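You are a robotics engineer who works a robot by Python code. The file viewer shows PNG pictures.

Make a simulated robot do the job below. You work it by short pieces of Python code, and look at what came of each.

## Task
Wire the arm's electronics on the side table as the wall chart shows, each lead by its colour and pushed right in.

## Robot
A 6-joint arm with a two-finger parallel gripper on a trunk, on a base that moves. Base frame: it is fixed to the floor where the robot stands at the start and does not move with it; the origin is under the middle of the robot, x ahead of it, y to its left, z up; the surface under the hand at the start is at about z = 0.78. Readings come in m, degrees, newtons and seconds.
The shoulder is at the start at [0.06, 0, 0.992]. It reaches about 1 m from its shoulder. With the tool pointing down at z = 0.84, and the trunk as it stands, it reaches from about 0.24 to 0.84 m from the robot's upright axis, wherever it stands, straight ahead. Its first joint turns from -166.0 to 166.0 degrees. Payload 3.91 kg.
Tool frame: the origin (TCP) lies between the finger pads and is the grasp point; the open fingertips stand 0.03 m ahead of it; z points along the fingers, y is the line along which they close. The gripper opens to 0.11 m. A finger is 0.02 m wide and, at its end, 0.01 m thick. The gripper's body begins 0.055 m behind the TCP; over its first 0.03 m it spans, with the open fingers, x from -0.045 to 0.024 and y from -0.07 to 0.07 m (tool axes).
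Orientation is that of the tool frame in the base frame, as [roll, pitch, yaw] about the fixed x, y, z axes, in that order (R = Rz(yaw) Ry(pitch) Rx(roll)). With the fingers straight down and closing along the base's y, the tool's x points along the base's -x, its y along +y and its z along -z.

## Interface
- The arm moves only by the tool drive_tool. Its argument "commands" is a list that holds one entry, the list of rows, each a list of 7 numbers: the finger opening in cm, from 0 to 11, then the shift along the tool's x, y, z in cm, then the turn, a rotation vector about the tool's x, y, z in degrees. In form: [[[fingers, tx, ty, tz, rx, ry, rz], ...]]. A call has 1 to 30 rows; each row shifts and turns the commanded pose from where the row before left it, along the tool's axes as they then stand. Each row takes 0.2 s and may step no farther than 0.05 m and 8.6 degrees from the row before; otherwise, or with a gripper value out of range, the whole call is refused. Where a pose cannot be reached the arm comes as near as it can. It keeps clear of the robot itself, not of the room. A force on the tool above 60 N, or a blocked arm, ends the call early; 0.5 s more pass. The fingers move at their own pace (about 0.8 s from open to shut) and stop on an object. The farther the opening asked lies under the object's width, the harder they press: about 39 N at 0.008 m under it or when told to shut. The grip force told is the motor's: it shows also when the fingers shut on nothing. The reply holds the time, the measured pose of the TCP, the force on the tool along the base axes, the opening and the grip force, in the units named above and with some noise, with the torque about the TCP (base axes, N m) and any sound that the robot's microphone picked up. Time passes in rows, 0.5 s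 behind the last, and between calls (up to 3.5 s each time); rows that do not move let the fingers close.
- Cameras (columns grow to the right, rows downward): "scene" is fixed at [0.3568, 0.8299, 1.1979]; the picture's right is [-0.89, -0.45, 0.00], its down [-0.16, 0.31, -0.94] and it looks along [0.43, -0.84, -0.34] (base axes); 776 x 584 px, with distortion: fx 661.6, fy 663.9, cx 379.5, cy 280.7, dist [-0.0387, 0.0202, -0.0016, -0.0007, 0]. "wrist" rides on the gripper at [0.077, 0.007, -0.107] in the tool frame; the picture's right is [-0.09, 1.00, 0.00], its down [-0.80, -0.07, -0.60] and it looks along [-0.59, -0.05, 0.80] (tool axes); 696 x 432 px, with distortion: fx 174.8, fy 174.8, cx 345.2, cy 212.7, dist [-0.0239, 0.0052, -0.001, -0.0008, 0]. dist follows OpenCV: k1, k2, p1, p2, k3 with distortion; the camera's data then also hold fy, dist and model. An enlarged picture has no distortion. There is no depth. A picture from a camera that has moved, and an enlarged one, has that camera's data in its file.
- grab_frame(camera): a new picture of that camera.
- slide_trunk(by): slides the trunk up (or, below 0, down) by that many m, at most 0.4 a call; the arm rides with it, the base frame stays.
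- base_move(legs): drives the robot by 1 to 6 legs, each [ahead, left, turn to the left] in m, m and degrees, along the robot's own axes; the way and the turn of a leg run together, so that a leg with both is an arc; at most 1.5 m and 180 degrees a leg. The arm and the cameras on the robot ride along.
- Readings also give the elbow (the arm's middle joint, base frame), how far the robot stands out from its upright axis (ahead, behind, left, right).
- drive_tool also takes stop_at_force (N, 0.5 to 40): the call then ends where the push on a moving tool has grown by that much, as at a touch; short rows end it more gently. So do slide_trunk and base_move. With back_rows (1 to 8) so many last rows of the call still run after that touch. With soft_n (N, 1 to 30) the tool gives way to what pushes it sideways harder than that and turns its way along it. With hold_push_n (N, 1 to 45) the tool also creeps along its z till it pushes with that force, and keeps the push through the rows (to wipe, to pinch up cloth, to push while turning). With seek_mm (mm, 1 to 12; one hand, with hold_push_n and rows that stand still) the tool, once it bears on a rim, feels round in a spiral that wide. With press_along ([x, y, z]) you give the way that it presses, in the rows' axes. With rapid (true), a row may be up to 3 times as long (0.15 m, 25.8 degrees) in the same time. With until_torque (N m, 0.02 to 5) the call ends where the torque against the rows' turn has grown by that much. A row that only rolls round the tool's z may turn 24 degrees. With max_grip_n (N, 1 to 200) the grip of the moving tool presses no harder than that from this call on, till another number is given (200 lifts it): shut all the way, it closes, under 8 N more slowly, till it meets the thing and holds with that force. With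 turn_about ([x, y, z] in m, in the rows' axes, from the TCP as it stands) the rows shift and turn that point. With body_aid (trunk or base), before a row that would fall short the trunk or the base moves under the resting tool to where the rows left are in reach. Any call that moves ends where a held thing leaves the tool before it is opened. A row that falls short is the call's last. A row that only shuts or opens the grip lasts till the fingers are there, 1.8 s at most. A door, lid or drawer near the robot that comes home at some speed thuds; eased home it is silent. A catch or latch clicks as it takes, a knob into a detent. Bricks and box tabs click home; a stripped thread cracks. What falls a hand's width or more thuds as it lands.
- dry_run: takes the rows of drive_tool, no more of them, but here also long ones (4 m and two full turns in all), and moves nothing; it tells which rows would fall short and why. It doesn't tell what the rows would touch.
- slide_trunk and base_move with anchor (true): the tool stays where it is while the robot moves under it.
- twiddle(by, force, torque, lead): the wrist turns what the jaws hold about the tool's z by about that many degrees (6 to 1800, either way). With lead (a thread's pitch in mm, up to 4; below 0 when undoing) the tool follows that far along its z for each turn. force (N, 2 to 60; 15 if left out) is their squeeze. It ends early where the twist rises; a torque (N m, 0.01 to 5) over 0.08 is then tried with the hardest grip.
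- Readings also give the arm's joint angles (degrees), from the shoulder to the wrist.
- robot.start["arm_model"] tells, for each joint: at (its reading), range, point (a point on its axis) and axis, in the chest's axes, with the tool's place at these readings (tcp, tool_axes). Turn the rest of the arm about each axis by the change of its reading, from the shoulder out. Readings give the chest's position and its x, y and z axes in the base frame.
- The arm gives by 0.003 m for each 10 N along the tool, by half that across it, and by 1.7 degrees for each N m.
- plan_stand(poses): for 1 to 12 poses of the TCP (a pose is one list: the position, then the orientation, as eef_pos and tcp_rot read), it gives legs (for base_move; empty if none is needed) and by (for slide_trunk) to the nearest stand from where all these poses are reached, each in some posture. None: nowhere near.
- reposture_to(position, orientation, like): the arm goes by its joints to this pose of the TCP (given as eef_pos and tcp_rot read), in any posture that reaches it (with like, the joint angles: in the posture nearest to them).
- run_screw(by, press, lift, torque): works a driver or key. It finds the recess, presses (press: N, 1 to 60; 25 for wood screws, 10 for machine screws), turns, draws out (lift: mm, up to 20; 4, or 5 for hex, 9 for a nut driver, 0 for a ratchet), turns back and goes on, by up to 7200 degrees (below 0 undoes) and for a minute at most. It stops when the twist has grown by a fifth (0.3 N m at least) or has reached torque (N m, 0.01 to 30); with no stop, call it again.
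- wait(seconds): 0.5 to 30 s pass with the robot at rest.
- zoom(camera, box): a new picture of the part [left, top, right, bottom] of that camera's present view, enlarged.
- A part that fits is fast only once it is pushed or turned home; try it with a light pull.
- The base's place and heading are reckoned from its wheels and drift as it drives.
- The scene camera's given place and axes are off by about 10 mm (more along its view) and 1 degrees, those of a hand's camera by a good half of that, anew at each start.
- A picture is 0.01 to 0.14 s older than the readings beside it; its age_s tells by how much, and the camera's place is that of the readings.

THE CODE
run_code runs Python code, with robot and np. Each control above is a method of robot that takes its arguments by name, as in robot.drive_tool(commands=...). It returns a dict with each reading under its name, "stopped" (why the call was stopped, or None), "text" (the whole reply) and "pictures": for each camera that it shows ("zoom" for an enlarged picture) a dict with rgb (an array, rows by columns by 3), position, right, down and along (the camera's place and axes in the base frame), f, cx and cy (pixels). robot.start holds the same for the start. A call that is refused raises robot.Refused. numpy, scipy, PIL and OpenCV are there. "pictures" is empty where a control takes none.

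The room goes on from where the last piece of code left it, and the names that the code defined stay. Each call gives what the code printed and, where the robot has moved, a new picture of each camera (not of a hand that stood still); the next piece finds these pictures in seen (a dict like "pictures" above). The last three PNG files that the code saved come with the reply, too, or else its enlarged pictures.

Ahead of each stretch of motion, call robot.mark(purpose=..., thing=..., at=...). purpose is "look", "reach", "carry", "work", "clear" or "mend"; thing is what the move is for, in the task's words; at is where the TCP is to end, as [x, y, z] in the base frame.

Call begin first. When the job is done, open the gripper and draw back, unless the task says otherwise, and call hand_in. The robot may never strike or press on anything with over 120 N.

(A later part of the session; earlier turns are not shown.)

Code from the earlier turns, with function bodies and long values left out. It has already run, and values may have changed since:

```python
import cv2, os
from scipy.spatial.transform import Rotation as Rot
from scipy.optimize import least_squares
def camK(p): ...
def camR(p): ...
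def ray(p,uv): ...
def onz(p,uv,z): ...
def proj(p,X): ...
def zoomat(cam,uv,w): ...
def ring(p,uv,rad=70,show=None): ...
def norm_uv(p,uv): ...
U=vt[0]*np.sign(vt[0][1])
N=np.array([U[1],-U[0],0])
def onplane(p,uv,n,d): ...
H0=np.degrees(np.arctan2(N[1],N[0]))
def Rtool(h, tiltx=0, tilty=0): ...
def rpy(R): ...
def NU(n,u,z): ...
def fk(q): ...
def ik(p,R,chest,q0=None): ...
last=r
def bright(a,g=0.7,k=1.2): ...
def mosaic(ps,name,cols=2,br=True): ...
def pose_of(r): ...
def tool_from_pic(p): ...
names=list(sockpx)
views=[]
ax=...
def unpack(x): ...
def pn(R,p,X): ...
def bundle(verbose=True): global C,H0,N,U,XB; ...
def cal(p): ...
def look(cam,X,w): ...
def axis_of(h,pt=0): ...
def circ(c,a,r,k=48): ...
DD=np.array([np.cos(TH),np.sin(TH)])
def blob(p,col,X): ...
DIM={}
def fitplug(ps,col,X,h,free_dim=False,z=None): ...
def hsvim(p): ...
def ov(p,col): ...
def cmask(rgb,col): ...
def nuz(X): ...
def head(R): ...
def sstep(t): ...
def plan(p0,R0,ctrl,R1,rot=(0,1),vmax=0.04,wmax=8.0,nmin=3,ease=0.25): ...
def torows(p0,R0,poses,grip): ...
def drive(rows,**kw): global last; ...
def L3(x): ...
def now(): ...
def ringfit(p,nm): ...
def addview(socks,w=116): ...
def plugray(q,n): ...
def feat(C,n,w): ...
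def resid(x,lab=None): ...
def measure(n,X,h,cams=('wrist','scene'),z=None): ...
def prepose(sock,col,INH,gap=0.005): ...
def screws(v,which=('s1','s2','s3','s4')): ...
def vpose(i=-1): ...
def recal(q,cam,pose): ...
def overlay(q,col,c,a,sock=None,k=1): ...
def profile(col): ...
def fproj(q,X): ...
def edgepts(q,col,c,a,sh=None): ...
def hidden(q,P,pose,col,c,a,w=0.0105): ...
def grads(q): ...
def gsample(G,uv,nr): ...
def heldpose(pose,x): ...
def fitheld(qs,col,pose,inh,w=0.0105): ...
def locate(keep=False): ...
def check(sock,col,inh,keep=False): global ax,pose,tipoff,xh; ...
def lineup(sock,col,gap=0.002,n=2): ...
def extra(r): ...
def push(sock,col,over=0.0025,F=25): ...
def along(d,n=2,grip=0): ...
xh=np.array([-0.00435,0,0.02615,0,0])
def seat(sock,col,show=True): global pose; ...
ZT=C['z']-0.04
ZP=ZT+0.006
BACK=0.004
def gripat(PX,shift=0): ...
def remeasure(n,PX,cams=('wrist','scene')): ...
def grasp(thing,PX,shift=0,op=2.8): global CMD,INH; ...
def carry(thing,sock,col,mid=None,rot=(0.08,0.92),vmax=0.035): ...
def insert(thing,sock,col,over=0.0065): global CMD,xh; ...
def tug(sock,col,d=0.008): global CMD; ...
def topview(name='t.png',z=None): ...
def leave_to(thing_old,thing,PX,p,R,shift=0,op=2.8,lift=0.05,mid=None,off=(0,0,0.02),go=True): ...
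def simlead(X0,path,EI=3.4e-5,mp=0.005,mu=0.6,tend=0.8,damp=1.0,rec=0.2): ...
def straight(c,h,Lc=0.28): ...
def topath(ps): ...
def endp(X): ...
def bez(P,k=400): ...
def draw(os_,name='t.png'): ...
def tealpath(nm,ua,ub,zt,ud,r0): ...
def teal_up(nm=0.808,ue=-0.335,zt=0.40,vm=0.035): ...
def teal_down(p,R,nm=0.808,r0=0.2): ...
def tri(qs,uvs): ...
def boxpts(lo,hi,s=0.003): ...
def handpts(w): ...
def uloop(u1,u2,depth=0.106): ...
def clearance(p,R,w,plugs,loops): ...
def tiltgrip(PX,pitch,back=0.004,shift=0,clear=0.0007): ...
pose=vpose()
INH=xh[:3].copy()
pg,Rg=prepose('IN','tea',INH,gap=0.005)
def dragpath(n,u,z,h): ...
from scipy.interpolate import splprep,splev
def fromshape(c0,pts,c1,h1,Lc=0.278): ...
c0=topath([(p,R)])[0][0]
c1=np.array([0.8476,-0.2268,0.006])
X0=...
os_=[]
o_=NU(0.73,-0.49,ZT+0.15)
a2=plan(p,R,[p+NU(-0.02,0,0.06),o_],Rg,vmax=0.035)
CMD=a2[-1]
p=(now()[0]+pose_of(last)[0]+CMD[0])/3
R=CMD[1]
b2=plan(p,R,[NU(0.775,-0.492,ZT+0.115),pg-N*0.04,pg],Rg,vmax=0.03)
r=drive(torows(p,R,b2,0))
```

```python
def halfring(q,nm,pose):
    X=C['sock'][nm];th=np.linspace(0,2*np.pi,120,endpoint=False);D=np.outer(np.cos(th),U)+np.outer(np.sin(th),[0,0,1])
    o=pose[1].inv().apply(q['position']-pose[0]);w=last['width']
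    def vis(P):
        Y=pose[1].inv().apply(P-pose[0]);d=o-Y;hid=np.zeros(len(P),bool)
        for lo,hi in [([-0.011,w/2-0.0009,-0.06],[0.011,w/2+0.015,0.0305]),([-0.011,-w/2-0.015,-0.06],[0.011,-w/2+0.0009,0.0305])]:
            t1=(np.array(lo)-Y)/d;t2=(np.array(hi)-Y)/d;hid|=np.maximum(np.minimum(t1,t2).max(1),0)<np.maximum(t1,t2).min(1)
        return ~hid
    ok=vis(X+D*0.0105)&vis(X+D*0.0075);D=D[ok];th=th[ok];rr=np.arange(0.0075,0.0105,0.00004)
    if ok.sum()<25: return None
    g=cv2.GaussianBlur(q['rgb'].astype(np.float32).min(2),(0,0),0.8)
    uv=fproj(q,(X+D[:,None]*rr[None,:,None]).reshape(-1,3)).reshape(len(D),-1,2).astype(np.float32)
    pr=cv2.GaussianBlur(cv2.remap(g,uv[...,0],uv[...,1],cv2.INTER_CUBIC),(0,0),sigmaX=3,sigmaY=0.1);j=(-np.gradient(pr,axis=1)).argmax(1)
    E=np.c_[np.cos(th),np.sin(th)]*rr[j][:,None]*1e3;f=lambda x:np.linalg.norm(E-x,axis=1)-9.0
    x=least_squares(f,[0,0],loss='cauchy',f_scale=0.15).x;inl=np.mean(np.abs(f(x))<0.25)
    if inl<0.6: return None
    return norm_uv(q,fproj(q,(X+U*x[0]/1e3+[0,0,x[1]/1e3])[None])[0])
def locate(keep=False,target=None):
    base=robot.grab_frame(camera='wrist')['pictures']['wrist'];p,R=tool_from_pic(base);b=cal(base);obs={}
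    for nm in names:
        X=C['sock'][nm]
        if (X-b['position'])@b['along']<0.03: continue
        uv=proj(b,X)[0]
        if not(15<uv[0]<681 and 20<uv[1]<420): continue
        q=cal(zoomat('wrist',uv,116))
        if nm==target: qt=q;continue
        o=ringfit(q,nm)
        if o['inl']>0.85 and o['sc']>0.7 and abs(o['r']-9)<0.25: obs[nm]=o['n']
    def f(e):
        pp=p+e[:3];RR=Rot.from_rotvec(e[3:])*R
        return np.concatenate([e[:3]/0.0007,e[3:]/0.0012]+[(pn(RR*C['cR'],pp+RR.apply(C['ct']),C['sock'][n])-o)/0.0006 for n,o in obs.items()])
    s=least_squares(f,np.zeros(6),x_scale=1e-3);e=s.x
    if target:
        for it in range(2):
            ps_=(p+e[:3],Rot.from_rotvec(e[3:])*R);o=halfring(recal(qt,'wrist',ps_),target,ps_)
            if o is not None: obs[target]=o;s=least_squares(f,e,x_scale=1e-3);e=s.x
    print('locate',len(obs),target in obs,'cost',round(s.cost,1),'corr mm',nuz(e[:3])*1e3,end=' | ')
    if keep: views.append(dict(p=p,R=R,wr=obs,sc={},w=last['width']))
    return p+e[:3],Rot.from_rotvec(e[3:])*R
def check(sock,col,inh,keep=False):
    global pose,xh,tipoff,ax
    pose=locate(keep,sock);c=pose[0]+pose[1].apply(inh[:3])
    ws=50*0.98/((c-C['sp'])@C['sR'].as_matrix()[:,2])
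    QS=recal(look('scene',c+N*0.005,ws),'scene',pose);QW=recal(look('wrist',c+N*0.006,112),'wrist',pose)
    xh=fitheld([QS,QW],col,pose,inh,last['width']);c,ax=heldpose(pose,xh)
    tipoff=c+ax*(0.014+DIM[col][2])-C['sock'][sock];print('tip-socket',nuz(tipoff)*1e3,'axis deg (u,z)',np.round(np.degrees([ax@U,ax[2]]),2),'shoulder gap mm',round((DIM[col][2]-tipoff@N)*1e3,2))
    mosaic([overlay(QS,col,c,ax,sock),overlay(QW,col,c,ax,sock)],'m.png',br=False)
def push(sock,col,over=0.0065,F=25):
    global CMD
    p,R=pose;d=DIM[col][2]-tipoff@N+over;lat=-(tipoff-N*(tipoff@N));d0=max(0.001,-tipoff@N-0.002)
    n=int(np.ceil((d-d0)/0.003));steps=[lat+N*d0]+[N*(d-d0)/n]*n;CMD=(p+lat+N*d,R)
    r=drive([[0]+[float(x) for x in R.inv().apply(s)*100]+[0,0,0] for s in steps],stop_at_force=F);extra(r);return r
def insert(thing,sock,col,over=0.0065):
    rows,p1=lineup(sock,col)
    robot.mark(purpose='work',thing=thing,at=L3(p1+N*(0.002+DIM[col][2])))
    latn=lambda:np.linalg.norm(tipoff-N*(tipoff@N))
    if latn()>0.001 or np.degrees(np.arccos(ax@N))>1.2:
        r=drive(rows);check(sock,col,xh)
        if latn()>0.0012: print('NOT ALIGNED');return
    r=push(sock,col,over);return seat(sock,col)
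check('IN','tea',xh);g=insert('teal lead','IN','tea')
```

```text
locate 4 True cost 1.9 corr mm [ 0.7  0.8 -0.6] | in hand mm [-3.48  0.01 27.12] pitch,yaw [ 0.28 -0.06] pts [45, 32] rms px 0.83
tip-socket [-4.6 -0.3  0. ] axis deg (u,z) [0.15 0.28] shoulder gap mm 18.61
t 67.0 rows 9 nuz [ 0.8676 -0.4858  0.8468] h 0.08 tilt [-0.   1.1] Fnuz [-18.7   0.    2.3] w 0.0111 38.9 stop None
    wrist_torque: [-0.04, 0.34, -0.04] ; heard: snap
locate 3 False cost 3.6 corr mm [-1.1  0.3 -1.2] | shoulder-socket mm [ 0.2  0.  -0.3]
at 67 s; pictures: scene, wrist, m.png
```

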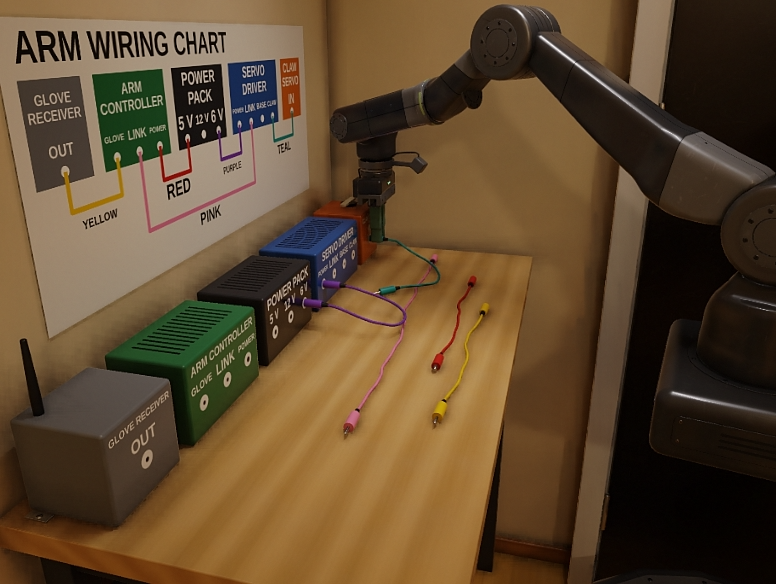

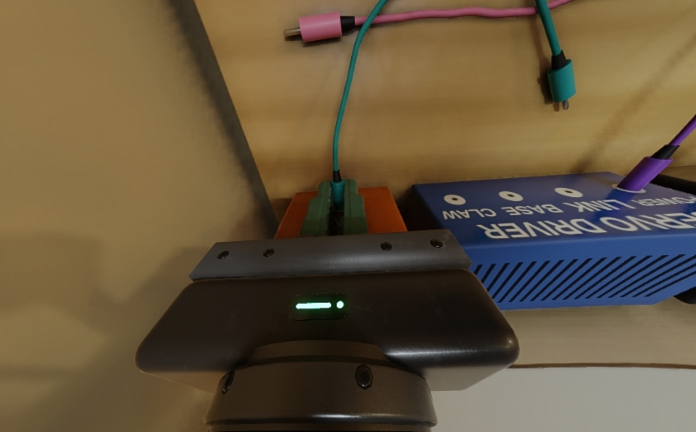

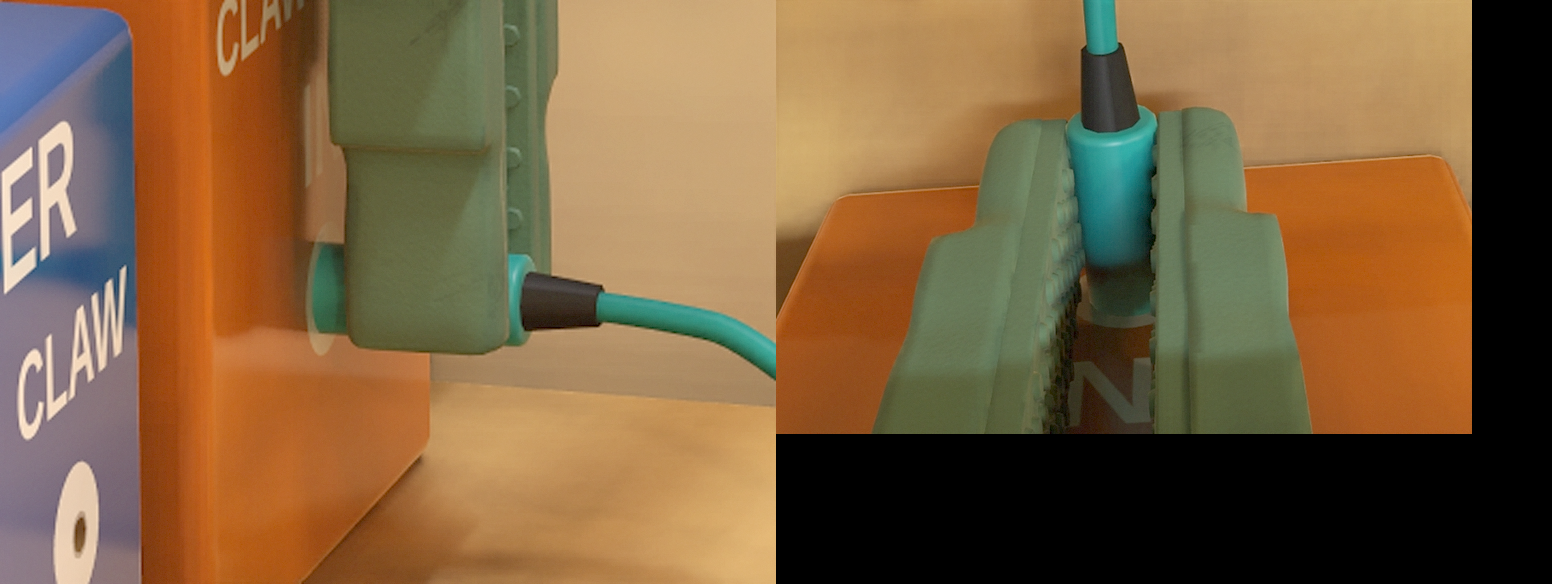

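```python
g=tug('IN','tea');assert g<0.0009
PX=remeasure('teal1',np.r_[NU(0.80,-0.30,ZP),H0+35])
print(clearance(gripat(PX),Rtool(PX[3]),0.028,['SPOW','IN'],[uloop(-0.215,-0.13)]))
r=leave_to('teal lead','teal lead',PX,*CMD)
pose=locate(True);print(nuz(pose[0]));PX=remeasure('teal1',PX)
```

```text
t 67.7 rows 2 nuz [ 0.8672 -0.4857  0.8464] h 0.08 tilt [0.4 0.2] Fnuz [-0.9 -3.8  2.9] w 0.0111 39.0 stop None
    wrist_torque: [-0.1, -0.02, -0.08]
locate 3 False cost 1.2 corr mm [ 0.8 -0.4 -0.4] | shoulder-socket mm [-0.  -0.1 -0.1]
teal1 [ 0.7964 -0.296   0.7862] h 41.0 rms 0.78
{'fing': [1.2, 60.0, 80.1, 53.3], 'body': [85.2, 34.0, 66.0, 63.7], 'cam': [136.2, 137.7, 185.2, 162.5]}
t 69.5 rows 1 nuz [ 0.8668 -0.4861  0.8452] h -0.02 tilt [0.3 0.3] Fnuz [-0.2 -0.1 -0.4] w 0.0279 0.1 stop None
t 72.2 rows 11 nuz [ 0.7957 -0.2978  0.8303] h 40.68 tilt [-0.3 -0.2] Fnuz [-0.6  0.2  0. ] w 0.0279 0.1 stop None
    wrist_torque: [0.01, 0.03, 0.01]
aim [ 0.7933 -0.2987  0.8305]
locate 1 False cost 1.8 corr mm [-0.8  0.1 -1. ] | [ 0.7949 -0.2969  0.8313]
teal1 [ 0.7955 -0.2951  0.7864] h 46.7 rms 0.96
at 72 s; pictures: scene, wrist, m.png
```

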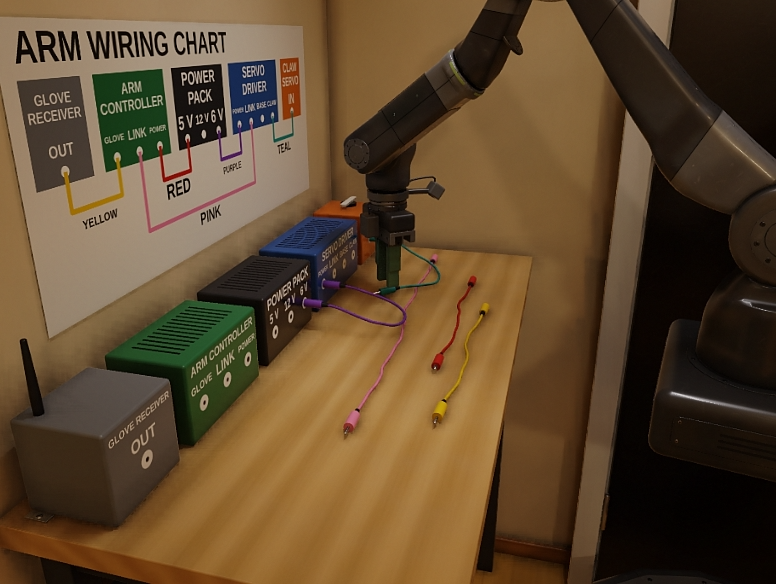

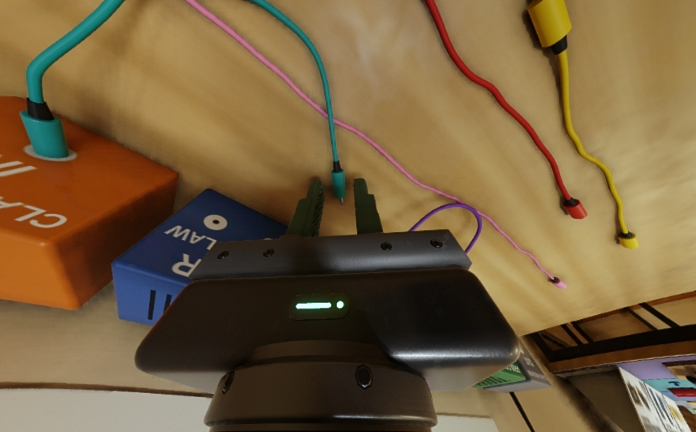

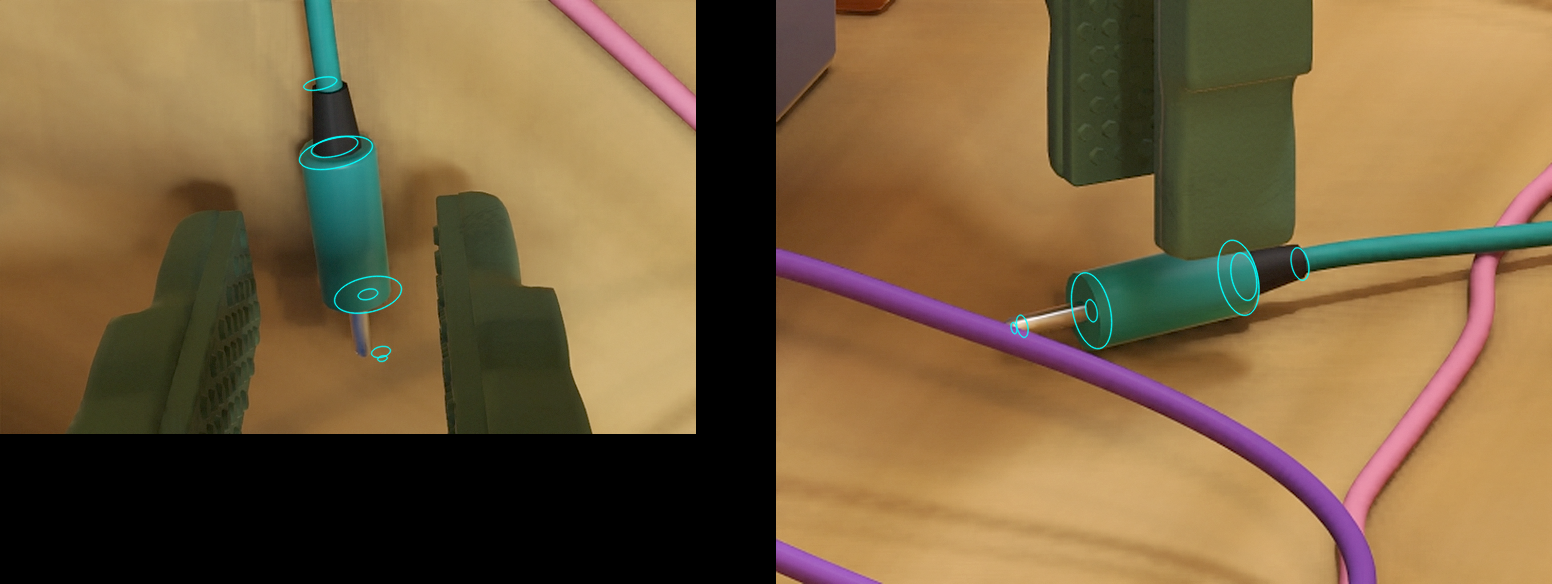

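```python
def fitplug2(ps,col,X,h):
    bl=[blob(p,col,X) for p in ps];r0,L0=DIM[col][:2]
    def f(x):
        a=axis_of(x[3],x[4]);P=np.vstack([circ(x[:3]+a*L0/2,a,r0),circ(x[:3]-a*L0/2,a,r0-0.001),circ(x[:3]-a*(L0/2-0.001),a,r0)])
        return np.concatenate([((proj(p,P)@DD).max(0)-b)/sc/0.0003 for p,(b,sc,_) in zip(ps,bl)])
    sc=[1e-3]*3+[1,1];s=least_squares(f,np.r_[X,h,0],x_scale=sc);s=least_squares(f,s.x,loss='cauchy',x_scale=sc)
    return s.x,np.median(np.abs(f(s.x)))*0.3
def remeasure(n,PX,cams=('wrist','scene')):
    qs=[recal(look(c,PX[:3],116 if c=='wrist' else 70),c,pose) for c in cams]
    if len(cams)>1: x,e=fitplug2(qs,n[:3],PX[:3],PX[3])
    else: x,e=fitplug(qs,n[:3],PX[:3],PX[3],z=ZP);x=np.r_[x[:4],0]
    print(n,nuz(x[:3]),'h',round(x[3]-H0,1),'pitch',round(x[4],1),'err',round(e,2))
    mosaic([overlay(q,n[:3],x[:3],axis_of(x[3],x[4])) for q in qs],'p.png',br=False);return x
PX=remeasure('teal1',PX)
assert abs(PX[3]-H0-41)<3 and abs(PX[4])<7
grasp('teal lead',PX);carry('teal lead','CLAW','tea');topview()
```

```text
teal1 [ 0.796  -0.2956  0.7862] h 41.4 pitch -5.7 err 0.21
t 74.0 rows 5 nuz [ 0.7927 -0.2997  0.8103] h 41.88 tilt [0.4 0.2] Fnuz [-0.1 -0.1 -0.1] w 0.0109 39.1 stop None
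    wrist_torque: [0.02, -0.01, 0.01]
t 76.1 rows 9 nuz [ 0.8446 -0.3758  0.8448] h -0.32 tilt [0.5 0.1] Fnuz [0.3 0.  0.9] w 0.0109 39.0 stop None
    wrist_torque: [0.01, 0.0, -0.02]
locate 4 True cost 2.1 corr mm [-0.7  0.3  0.3] | in hand mm [-4.9   0.11 24.18] pitch,yaw [-2.83  0.04] pts [43, 32] rms px 0.78
tip-socket [-5.   0.4 -0.6] axis deg (u,z) [-0.33 -2.96] shoulder gap mm 19.01
at 76 s; pictures: scene, wrist, p.png, m.png, t.png
```

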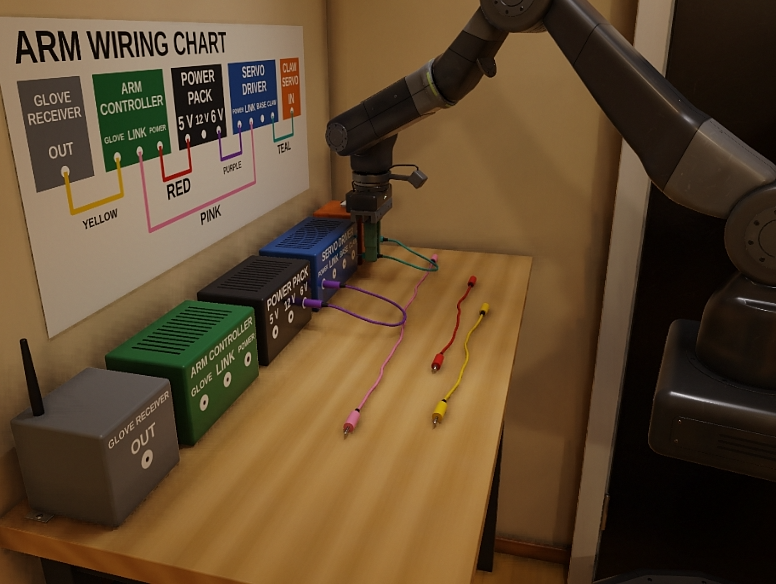

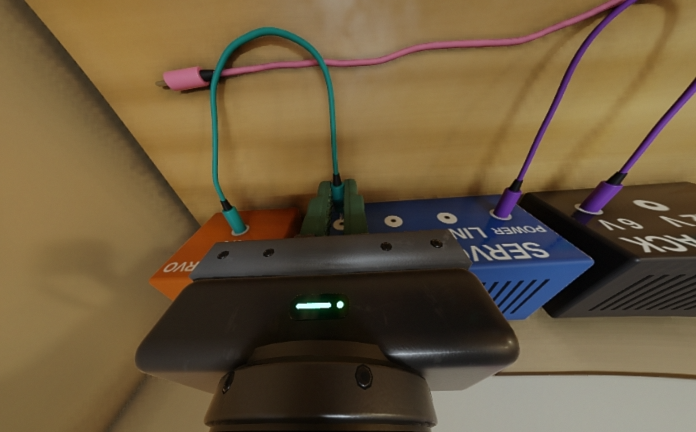

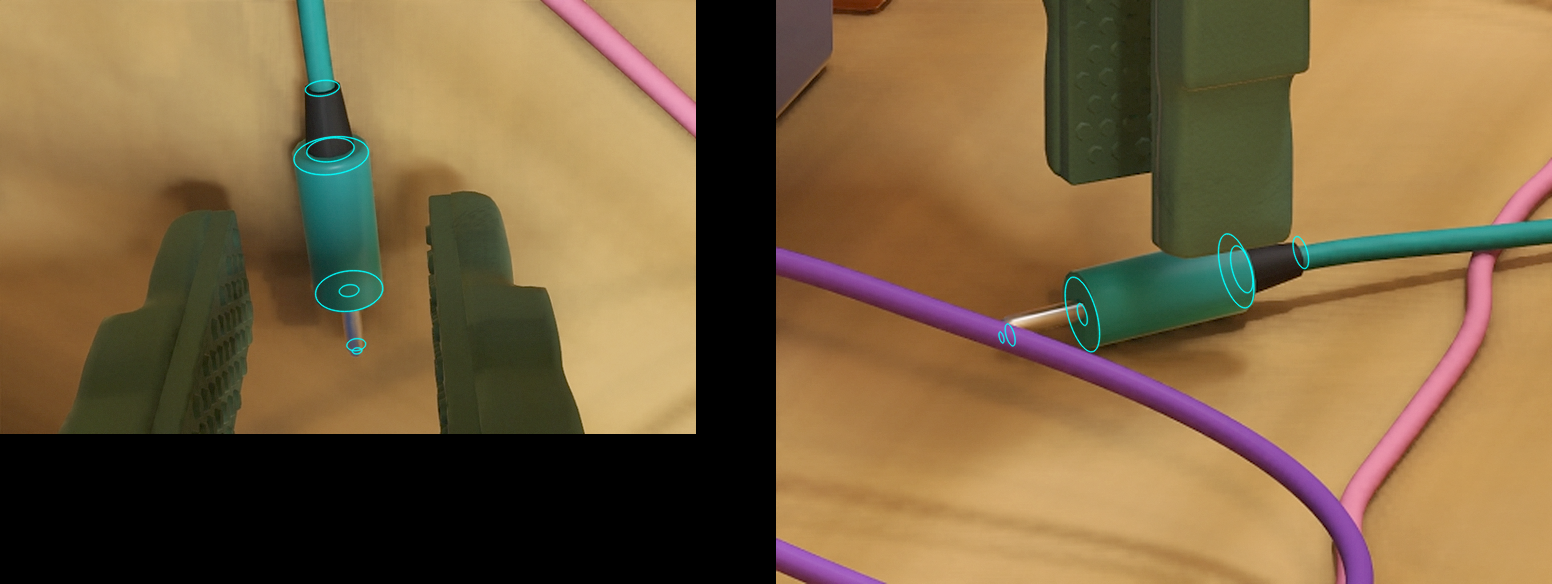

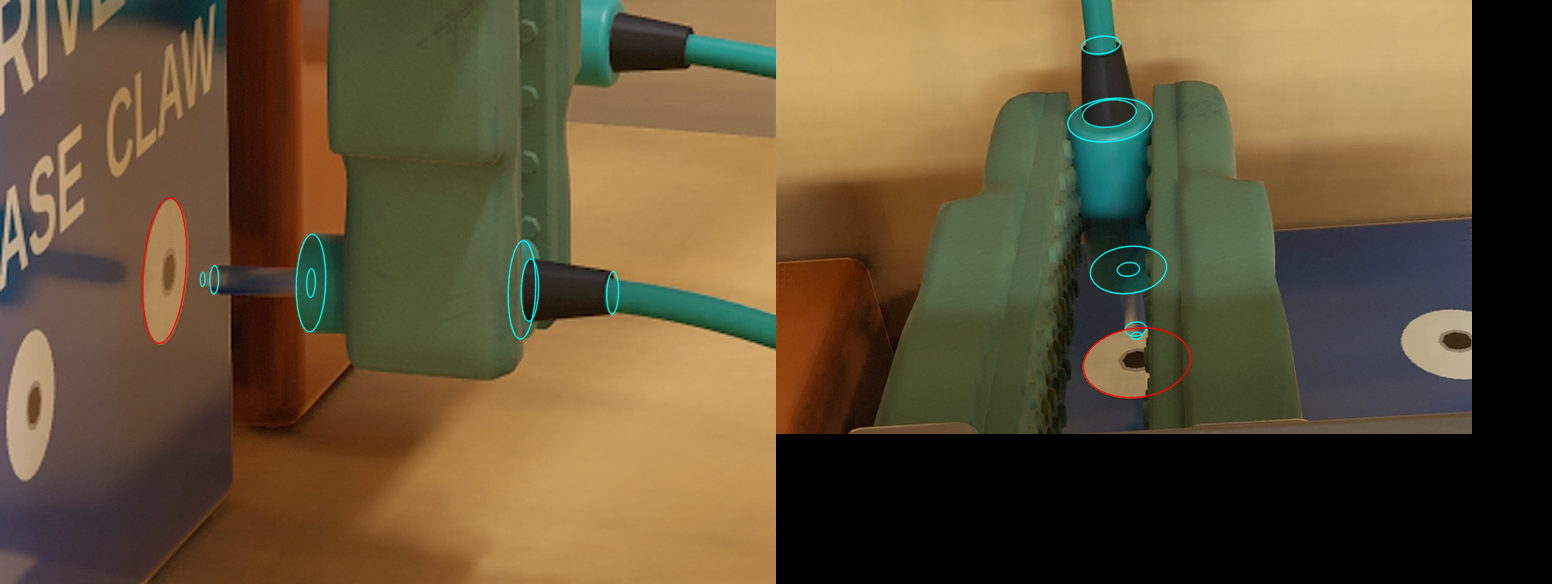

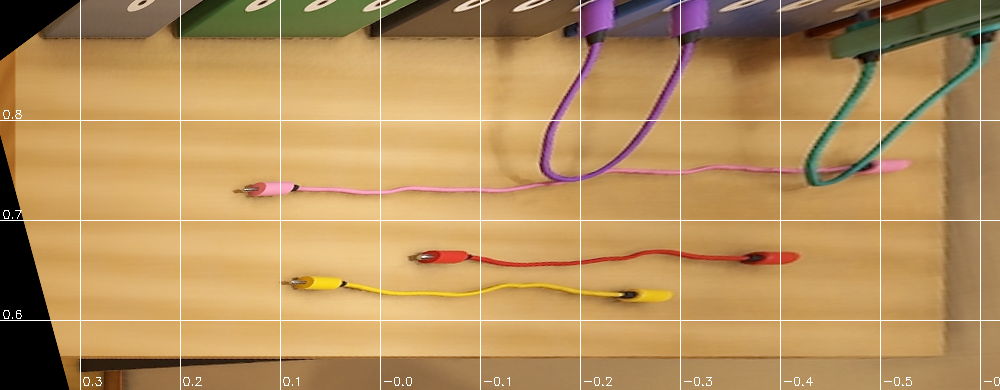

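```python
def finish(thing,sock,col):
    g=insert(thing,sock,col)
    if g is not None and g<0.0008 and 'snap' in last['text'] and last['stopped'] is None:
        g=tug(sock,col,0.0088);return g<0.0008
    return False
print(finish('teal lead','CLAW','tea'));topview()
```

```text
t 77.0 rows 2 nuz [ 0.8472 -0.3775  0.843 ] h 0.28 tilt [ 0.6 -2.5] Fnuz [ 0.5 -0.1 -0.1] w 0.0109 38.5 stop None
locate 4 True cost 2.4 corr mm [-0.6  0.2  1. ] | in hand mm [-4.73  0.13 23.96] pitch,yaw [-2.86  0.06] pts [41, 32] rms px 0.73
tip-socket [-1.9 -0.8 -0.1] axis deg (u,z) [ 0.28 -0.28] shoulder gap mm 15.9
t 79.0 rows 9 nuz [ 0.8644 -0.3754  0.843 ] h 0.18 tilt [ 0.1 -2.1] Fnuz [-18.7   1.5   2.6] w 0.0109 39.4 stop None
    wrist_torque: [-0.01, 0.29, 0.01] ; heard: snap
locate 3 False cost 3.0 corr mm [-0.3  0.9  1.2] | shoulder-socket mm [-0.3 -0.   0.5]
t 80.2 rows 2 nuz [ 0.864  -0.3753  0.8425] h 0.28 tilt [ 0.3 -3. ] Fnuz [ 3.1 -0.2 -0.9] w 0.0109 39.2 stop None
    wrist_torque: [-0.02, -0.04, -0.02]
locate 3 False cost 0.2 corr mm [0.1 0.  0.1] | shoulder-socket mm [-0.2  0.   0.3]
True
at 80 s; pictures: scene, wrist, m.png, t.png
```

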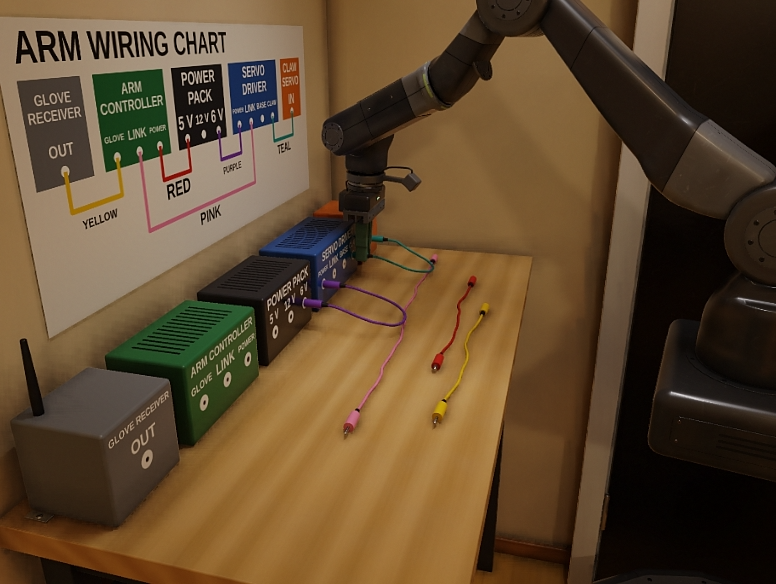

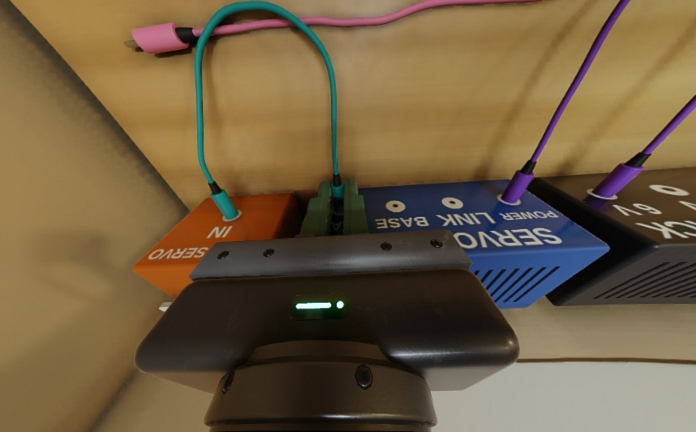

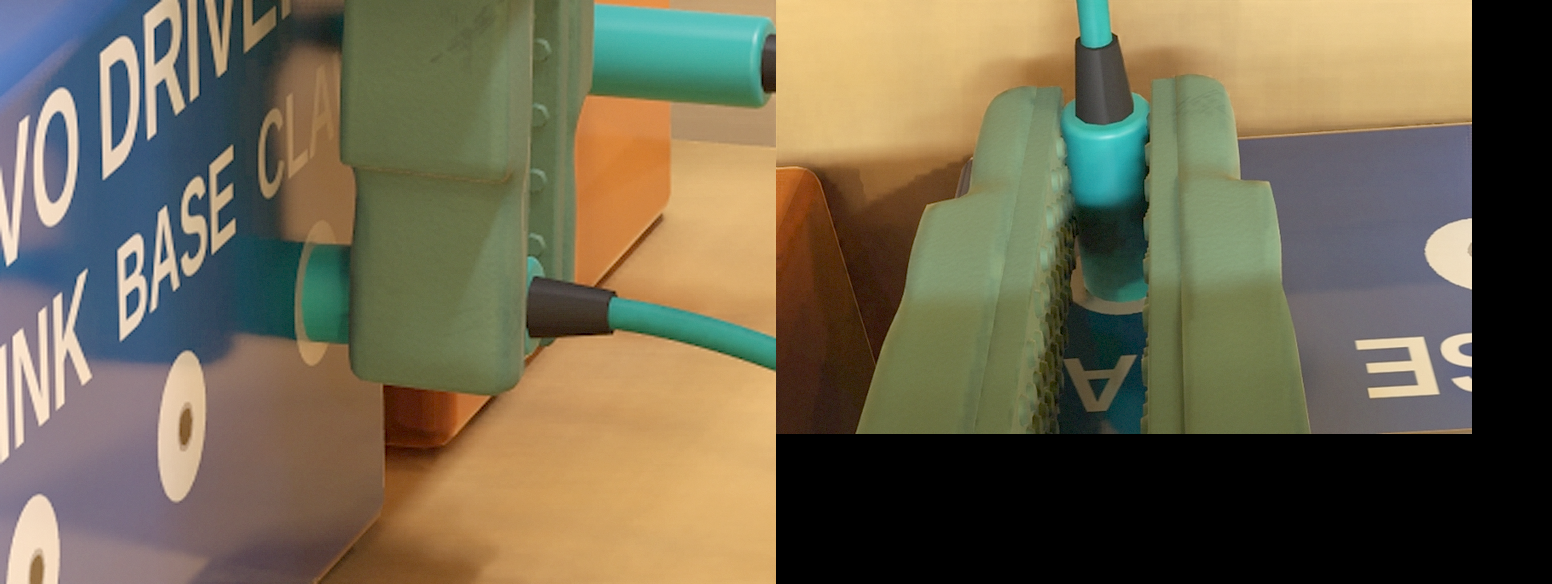

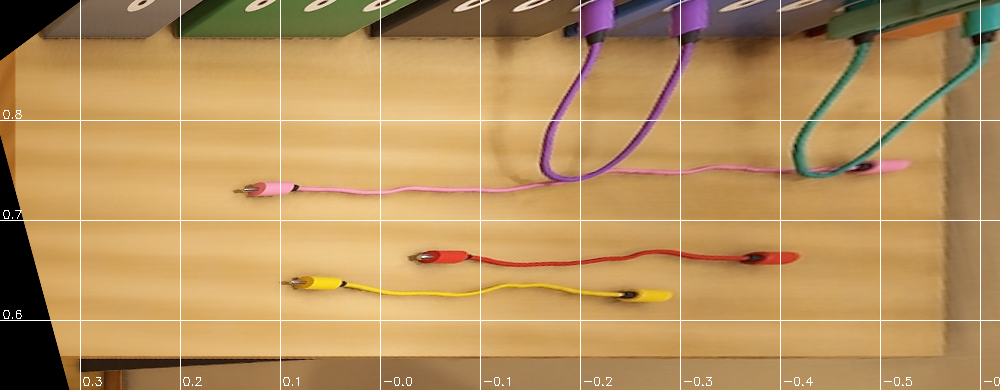

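```python
PR=remeasure('red1',np.r_[NU(0.664,-0.056,ZP),H0+90],cams=('scene',))
def carrypath(PX,sock,col,mid=None,rot=(0.08,0.92),vmax=0.035):
    p=gripat(PX);R=Rtool(PX[3]);pg,Rg=prepose(sock,col,np.array([-BACK,0,0.0252]))
    return [(p,R)]+plan(p,R,[p+[0,0,0.045]]+([] if mid is None else mid)+[pg-N*0.05+[0,0,0.012],pg-N*0.025,pg],Rg,rot=rot,vmax=vmax)+[(pg+N*0.008,Rg),(pg+N*0.016,Rg)]
os_=[]
PY=np.r_[NU(0.639,0.066,ZP),H0+88]
for P_,s,c,mid,rot in [(PR,'APOW','red',None,(0.08,0.92)),(PR,'APOW','red',[NU(0.69,0.07,ZT+0.10)],(0.15,0.92)),(PY,'OUT','yel',None,(0.08,0.92)),(PY,'OUT','yel',[NU(0.66,0.29,ZT+0.10)],(0.15,0.92))]:
    ps=carrypath(P_,s,c,mid,rot)
    for mu in (0.25,0.6,0.35):
        o=simlead(straight(*topath(ps)[0],.275),topath(ps),1.3e-4,.005,mu);print(s,len(ps),mu,endp(o[-1]))
    os_.append(o)
draw(os_)
```

```text
red1 [ 0.6621 -0.0565  0.7853] h 89.8 pitch 0.0 err 0.23
APOW 19 0.25 (array([ 0.672, -0.157,  0.006]), -112)
APOW 19 0.6 (array([ 0.685, -0.173,  0.006]), -111)
APOW 19 0.35 (array([ 0.678, -0.164,  0.006]), -111)
APOW 20 0.25 (array([ 0.667, -0.154,  0.006]), -113)
APOW 20 0.6 (array([ 0.679, -0.17 ,  0.006]), -113)
APOW 20 0.35 (array([ 0.672, -0.16 ,  0.006]), -113)
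OUT 20 0.25 (array([0.658, 0.068, 0.006]), -115)
OUT 20 0.6 (array([0.673, 0.05 , 0.006]), -114)
OUT 20 0.35 (array([0.665, 0.061, 0.006]), -114)
OUT 21 0.25 (array([0.645, 0.078, 0.006]), -119)
OUT 21 0.6 (array([0.659, 0.059, 0.006]), -118)
OUT 21 0.35 (array([0.652, 0.07 , 0.006]), -118)
at 80 s; pictures: p.png, t.png
```

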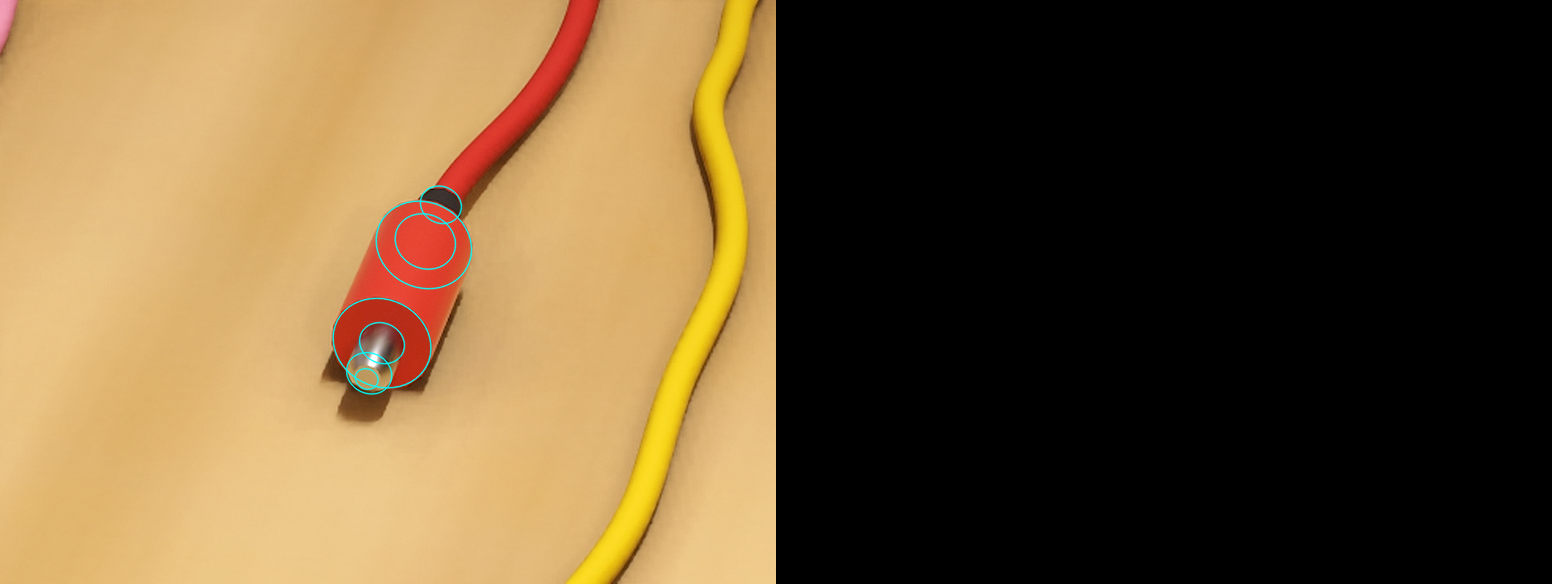

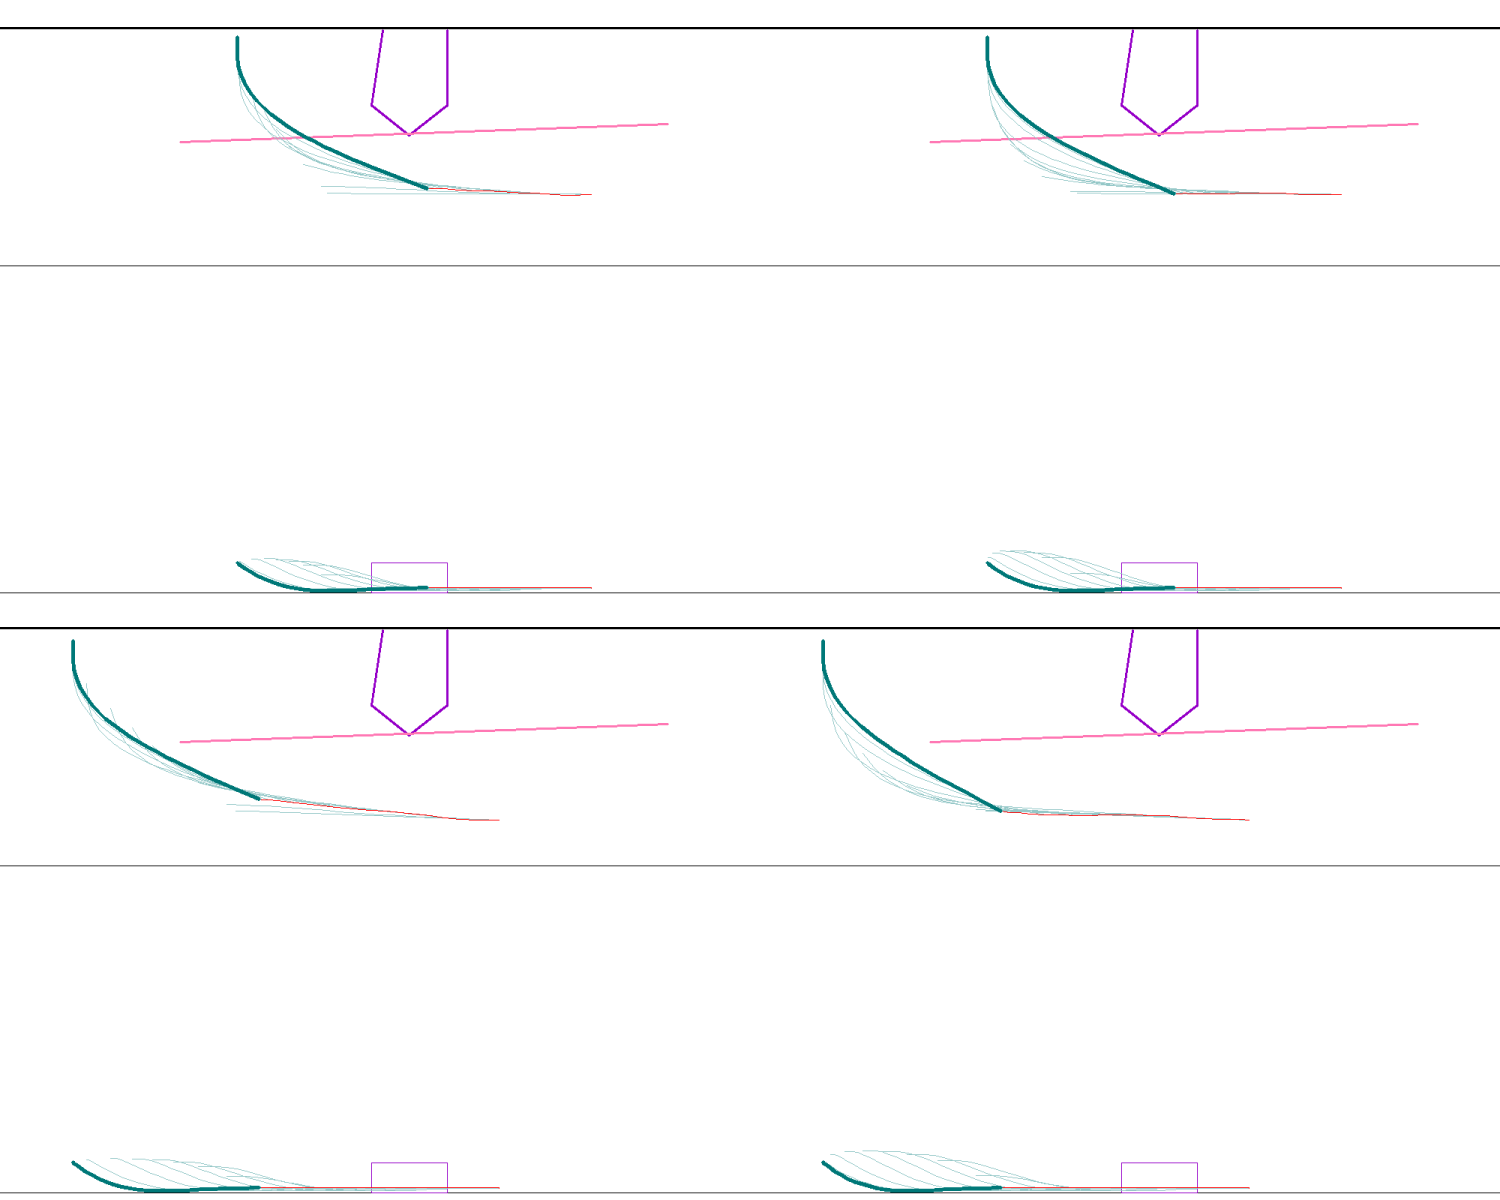

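```python
PX=PR
r=leave_to('teal lead','red lead',PX,*CMD)
pose=locate();print(nuz(pose[0]));PX=remeasure('red1',PX)
```

```text
t 81.8 rows 1 nuz [ 0.8629 -0.3764  0.8432] h 0.18 tilt [ 0.3 -2.9] Fnuz [-0.4  0.1  0. ] w 0.0277 0.2 stop None
t 86.3 rows 17 nuz [ 0.6632 -0.0622  0.8305] h 89.68 tilt [0.4 0.2] Fnuz [-0.1 -0.5  0. ] w 0.0277 0.1 stop None
    wrist_torque: [-0.01, 0.04, 0.0]
aim [ 0.6621 -0.0605  0.8305]
locate 2 False cost 0.3 corr mm [-0.4  0.2  0.1] | [ 0.662  -0.0626  0.8306]
red1 [ 0.6618 -0.0562  0.7855] h 90.0 pitch -0.7 err 0.13
at 86 s; pictures: scene, wrist, p.png
```

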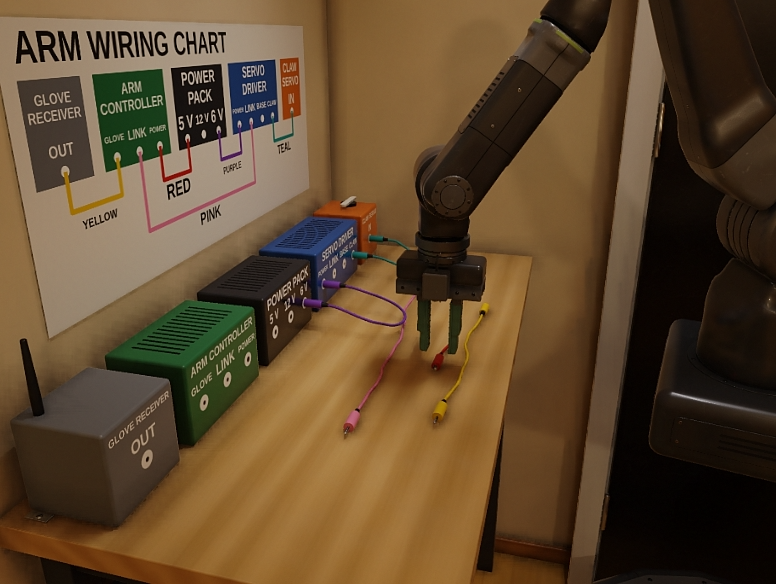

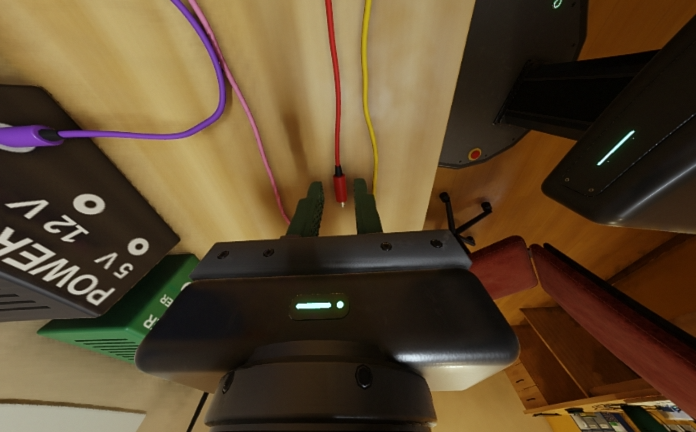

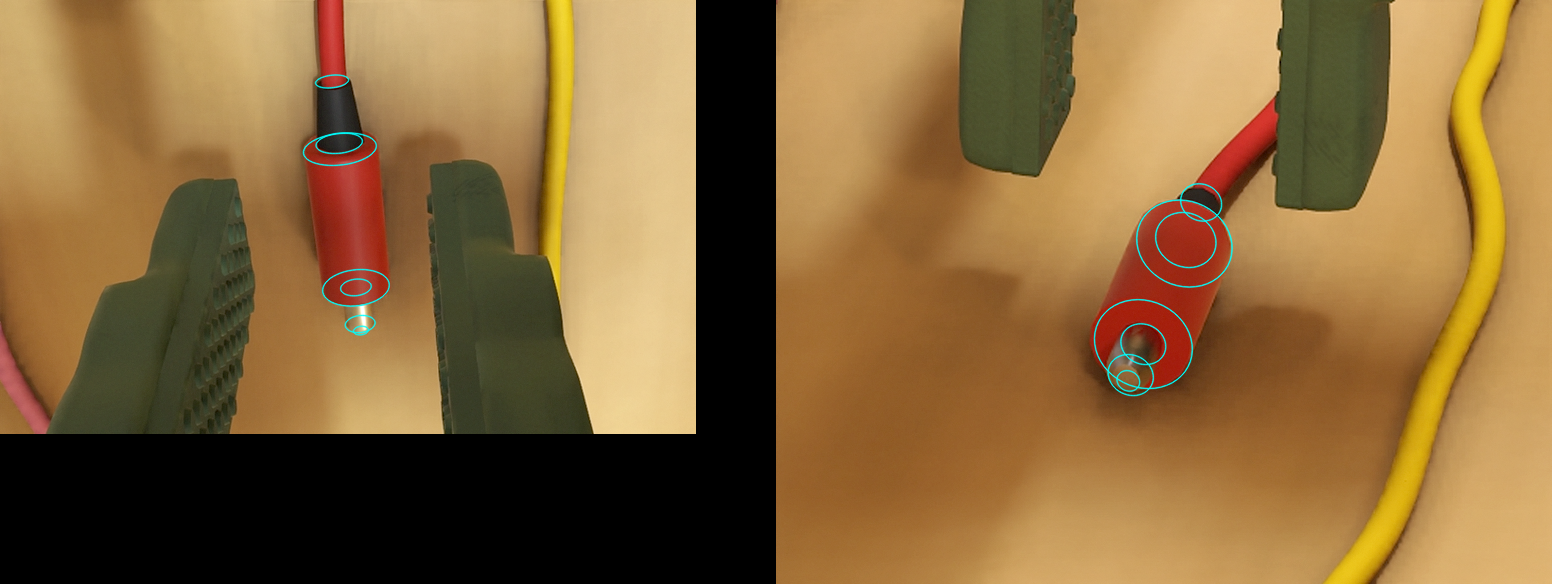

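```python
grasp('red lead',PX);carry('red lead','APOW','red');topview()
```

```text
t 88.0 rows 5 nuz [ 0.6625 -0.0602  0.8108] h 90.18 tilt [-0.1 -0.3] Fnuz [-0.2 -0.1 -0.1] w 0.0108 39.4 stop None
    wrist_torque: [-0.01, -0.02, 0.0]
t 91.7 rows 16 nuz [0.8498 0.065  0.8417] h 0.08 tilt [-0.  -0.2] Fnuz [ 0.2  0.1 -0.2] w 0.0108 38.7 stop None
    wrist_torque: [-0.02, -0.03, -0.01]
locate 7 True cost 2.9 corr mm [ 1.2 -0.8 -0.2] | in hand mm [-3.91  0.11 24.93] pitch,yaw [0.15 0.38] pts [41, 31] rms px 0.94
tip-socket [-5.4  1.5 -2. ] axis deg (u,z) [0.37 0.35] shoulder gap mm 14.86
at 92 s; pictures: scene, wrist, m.png, t.png
```

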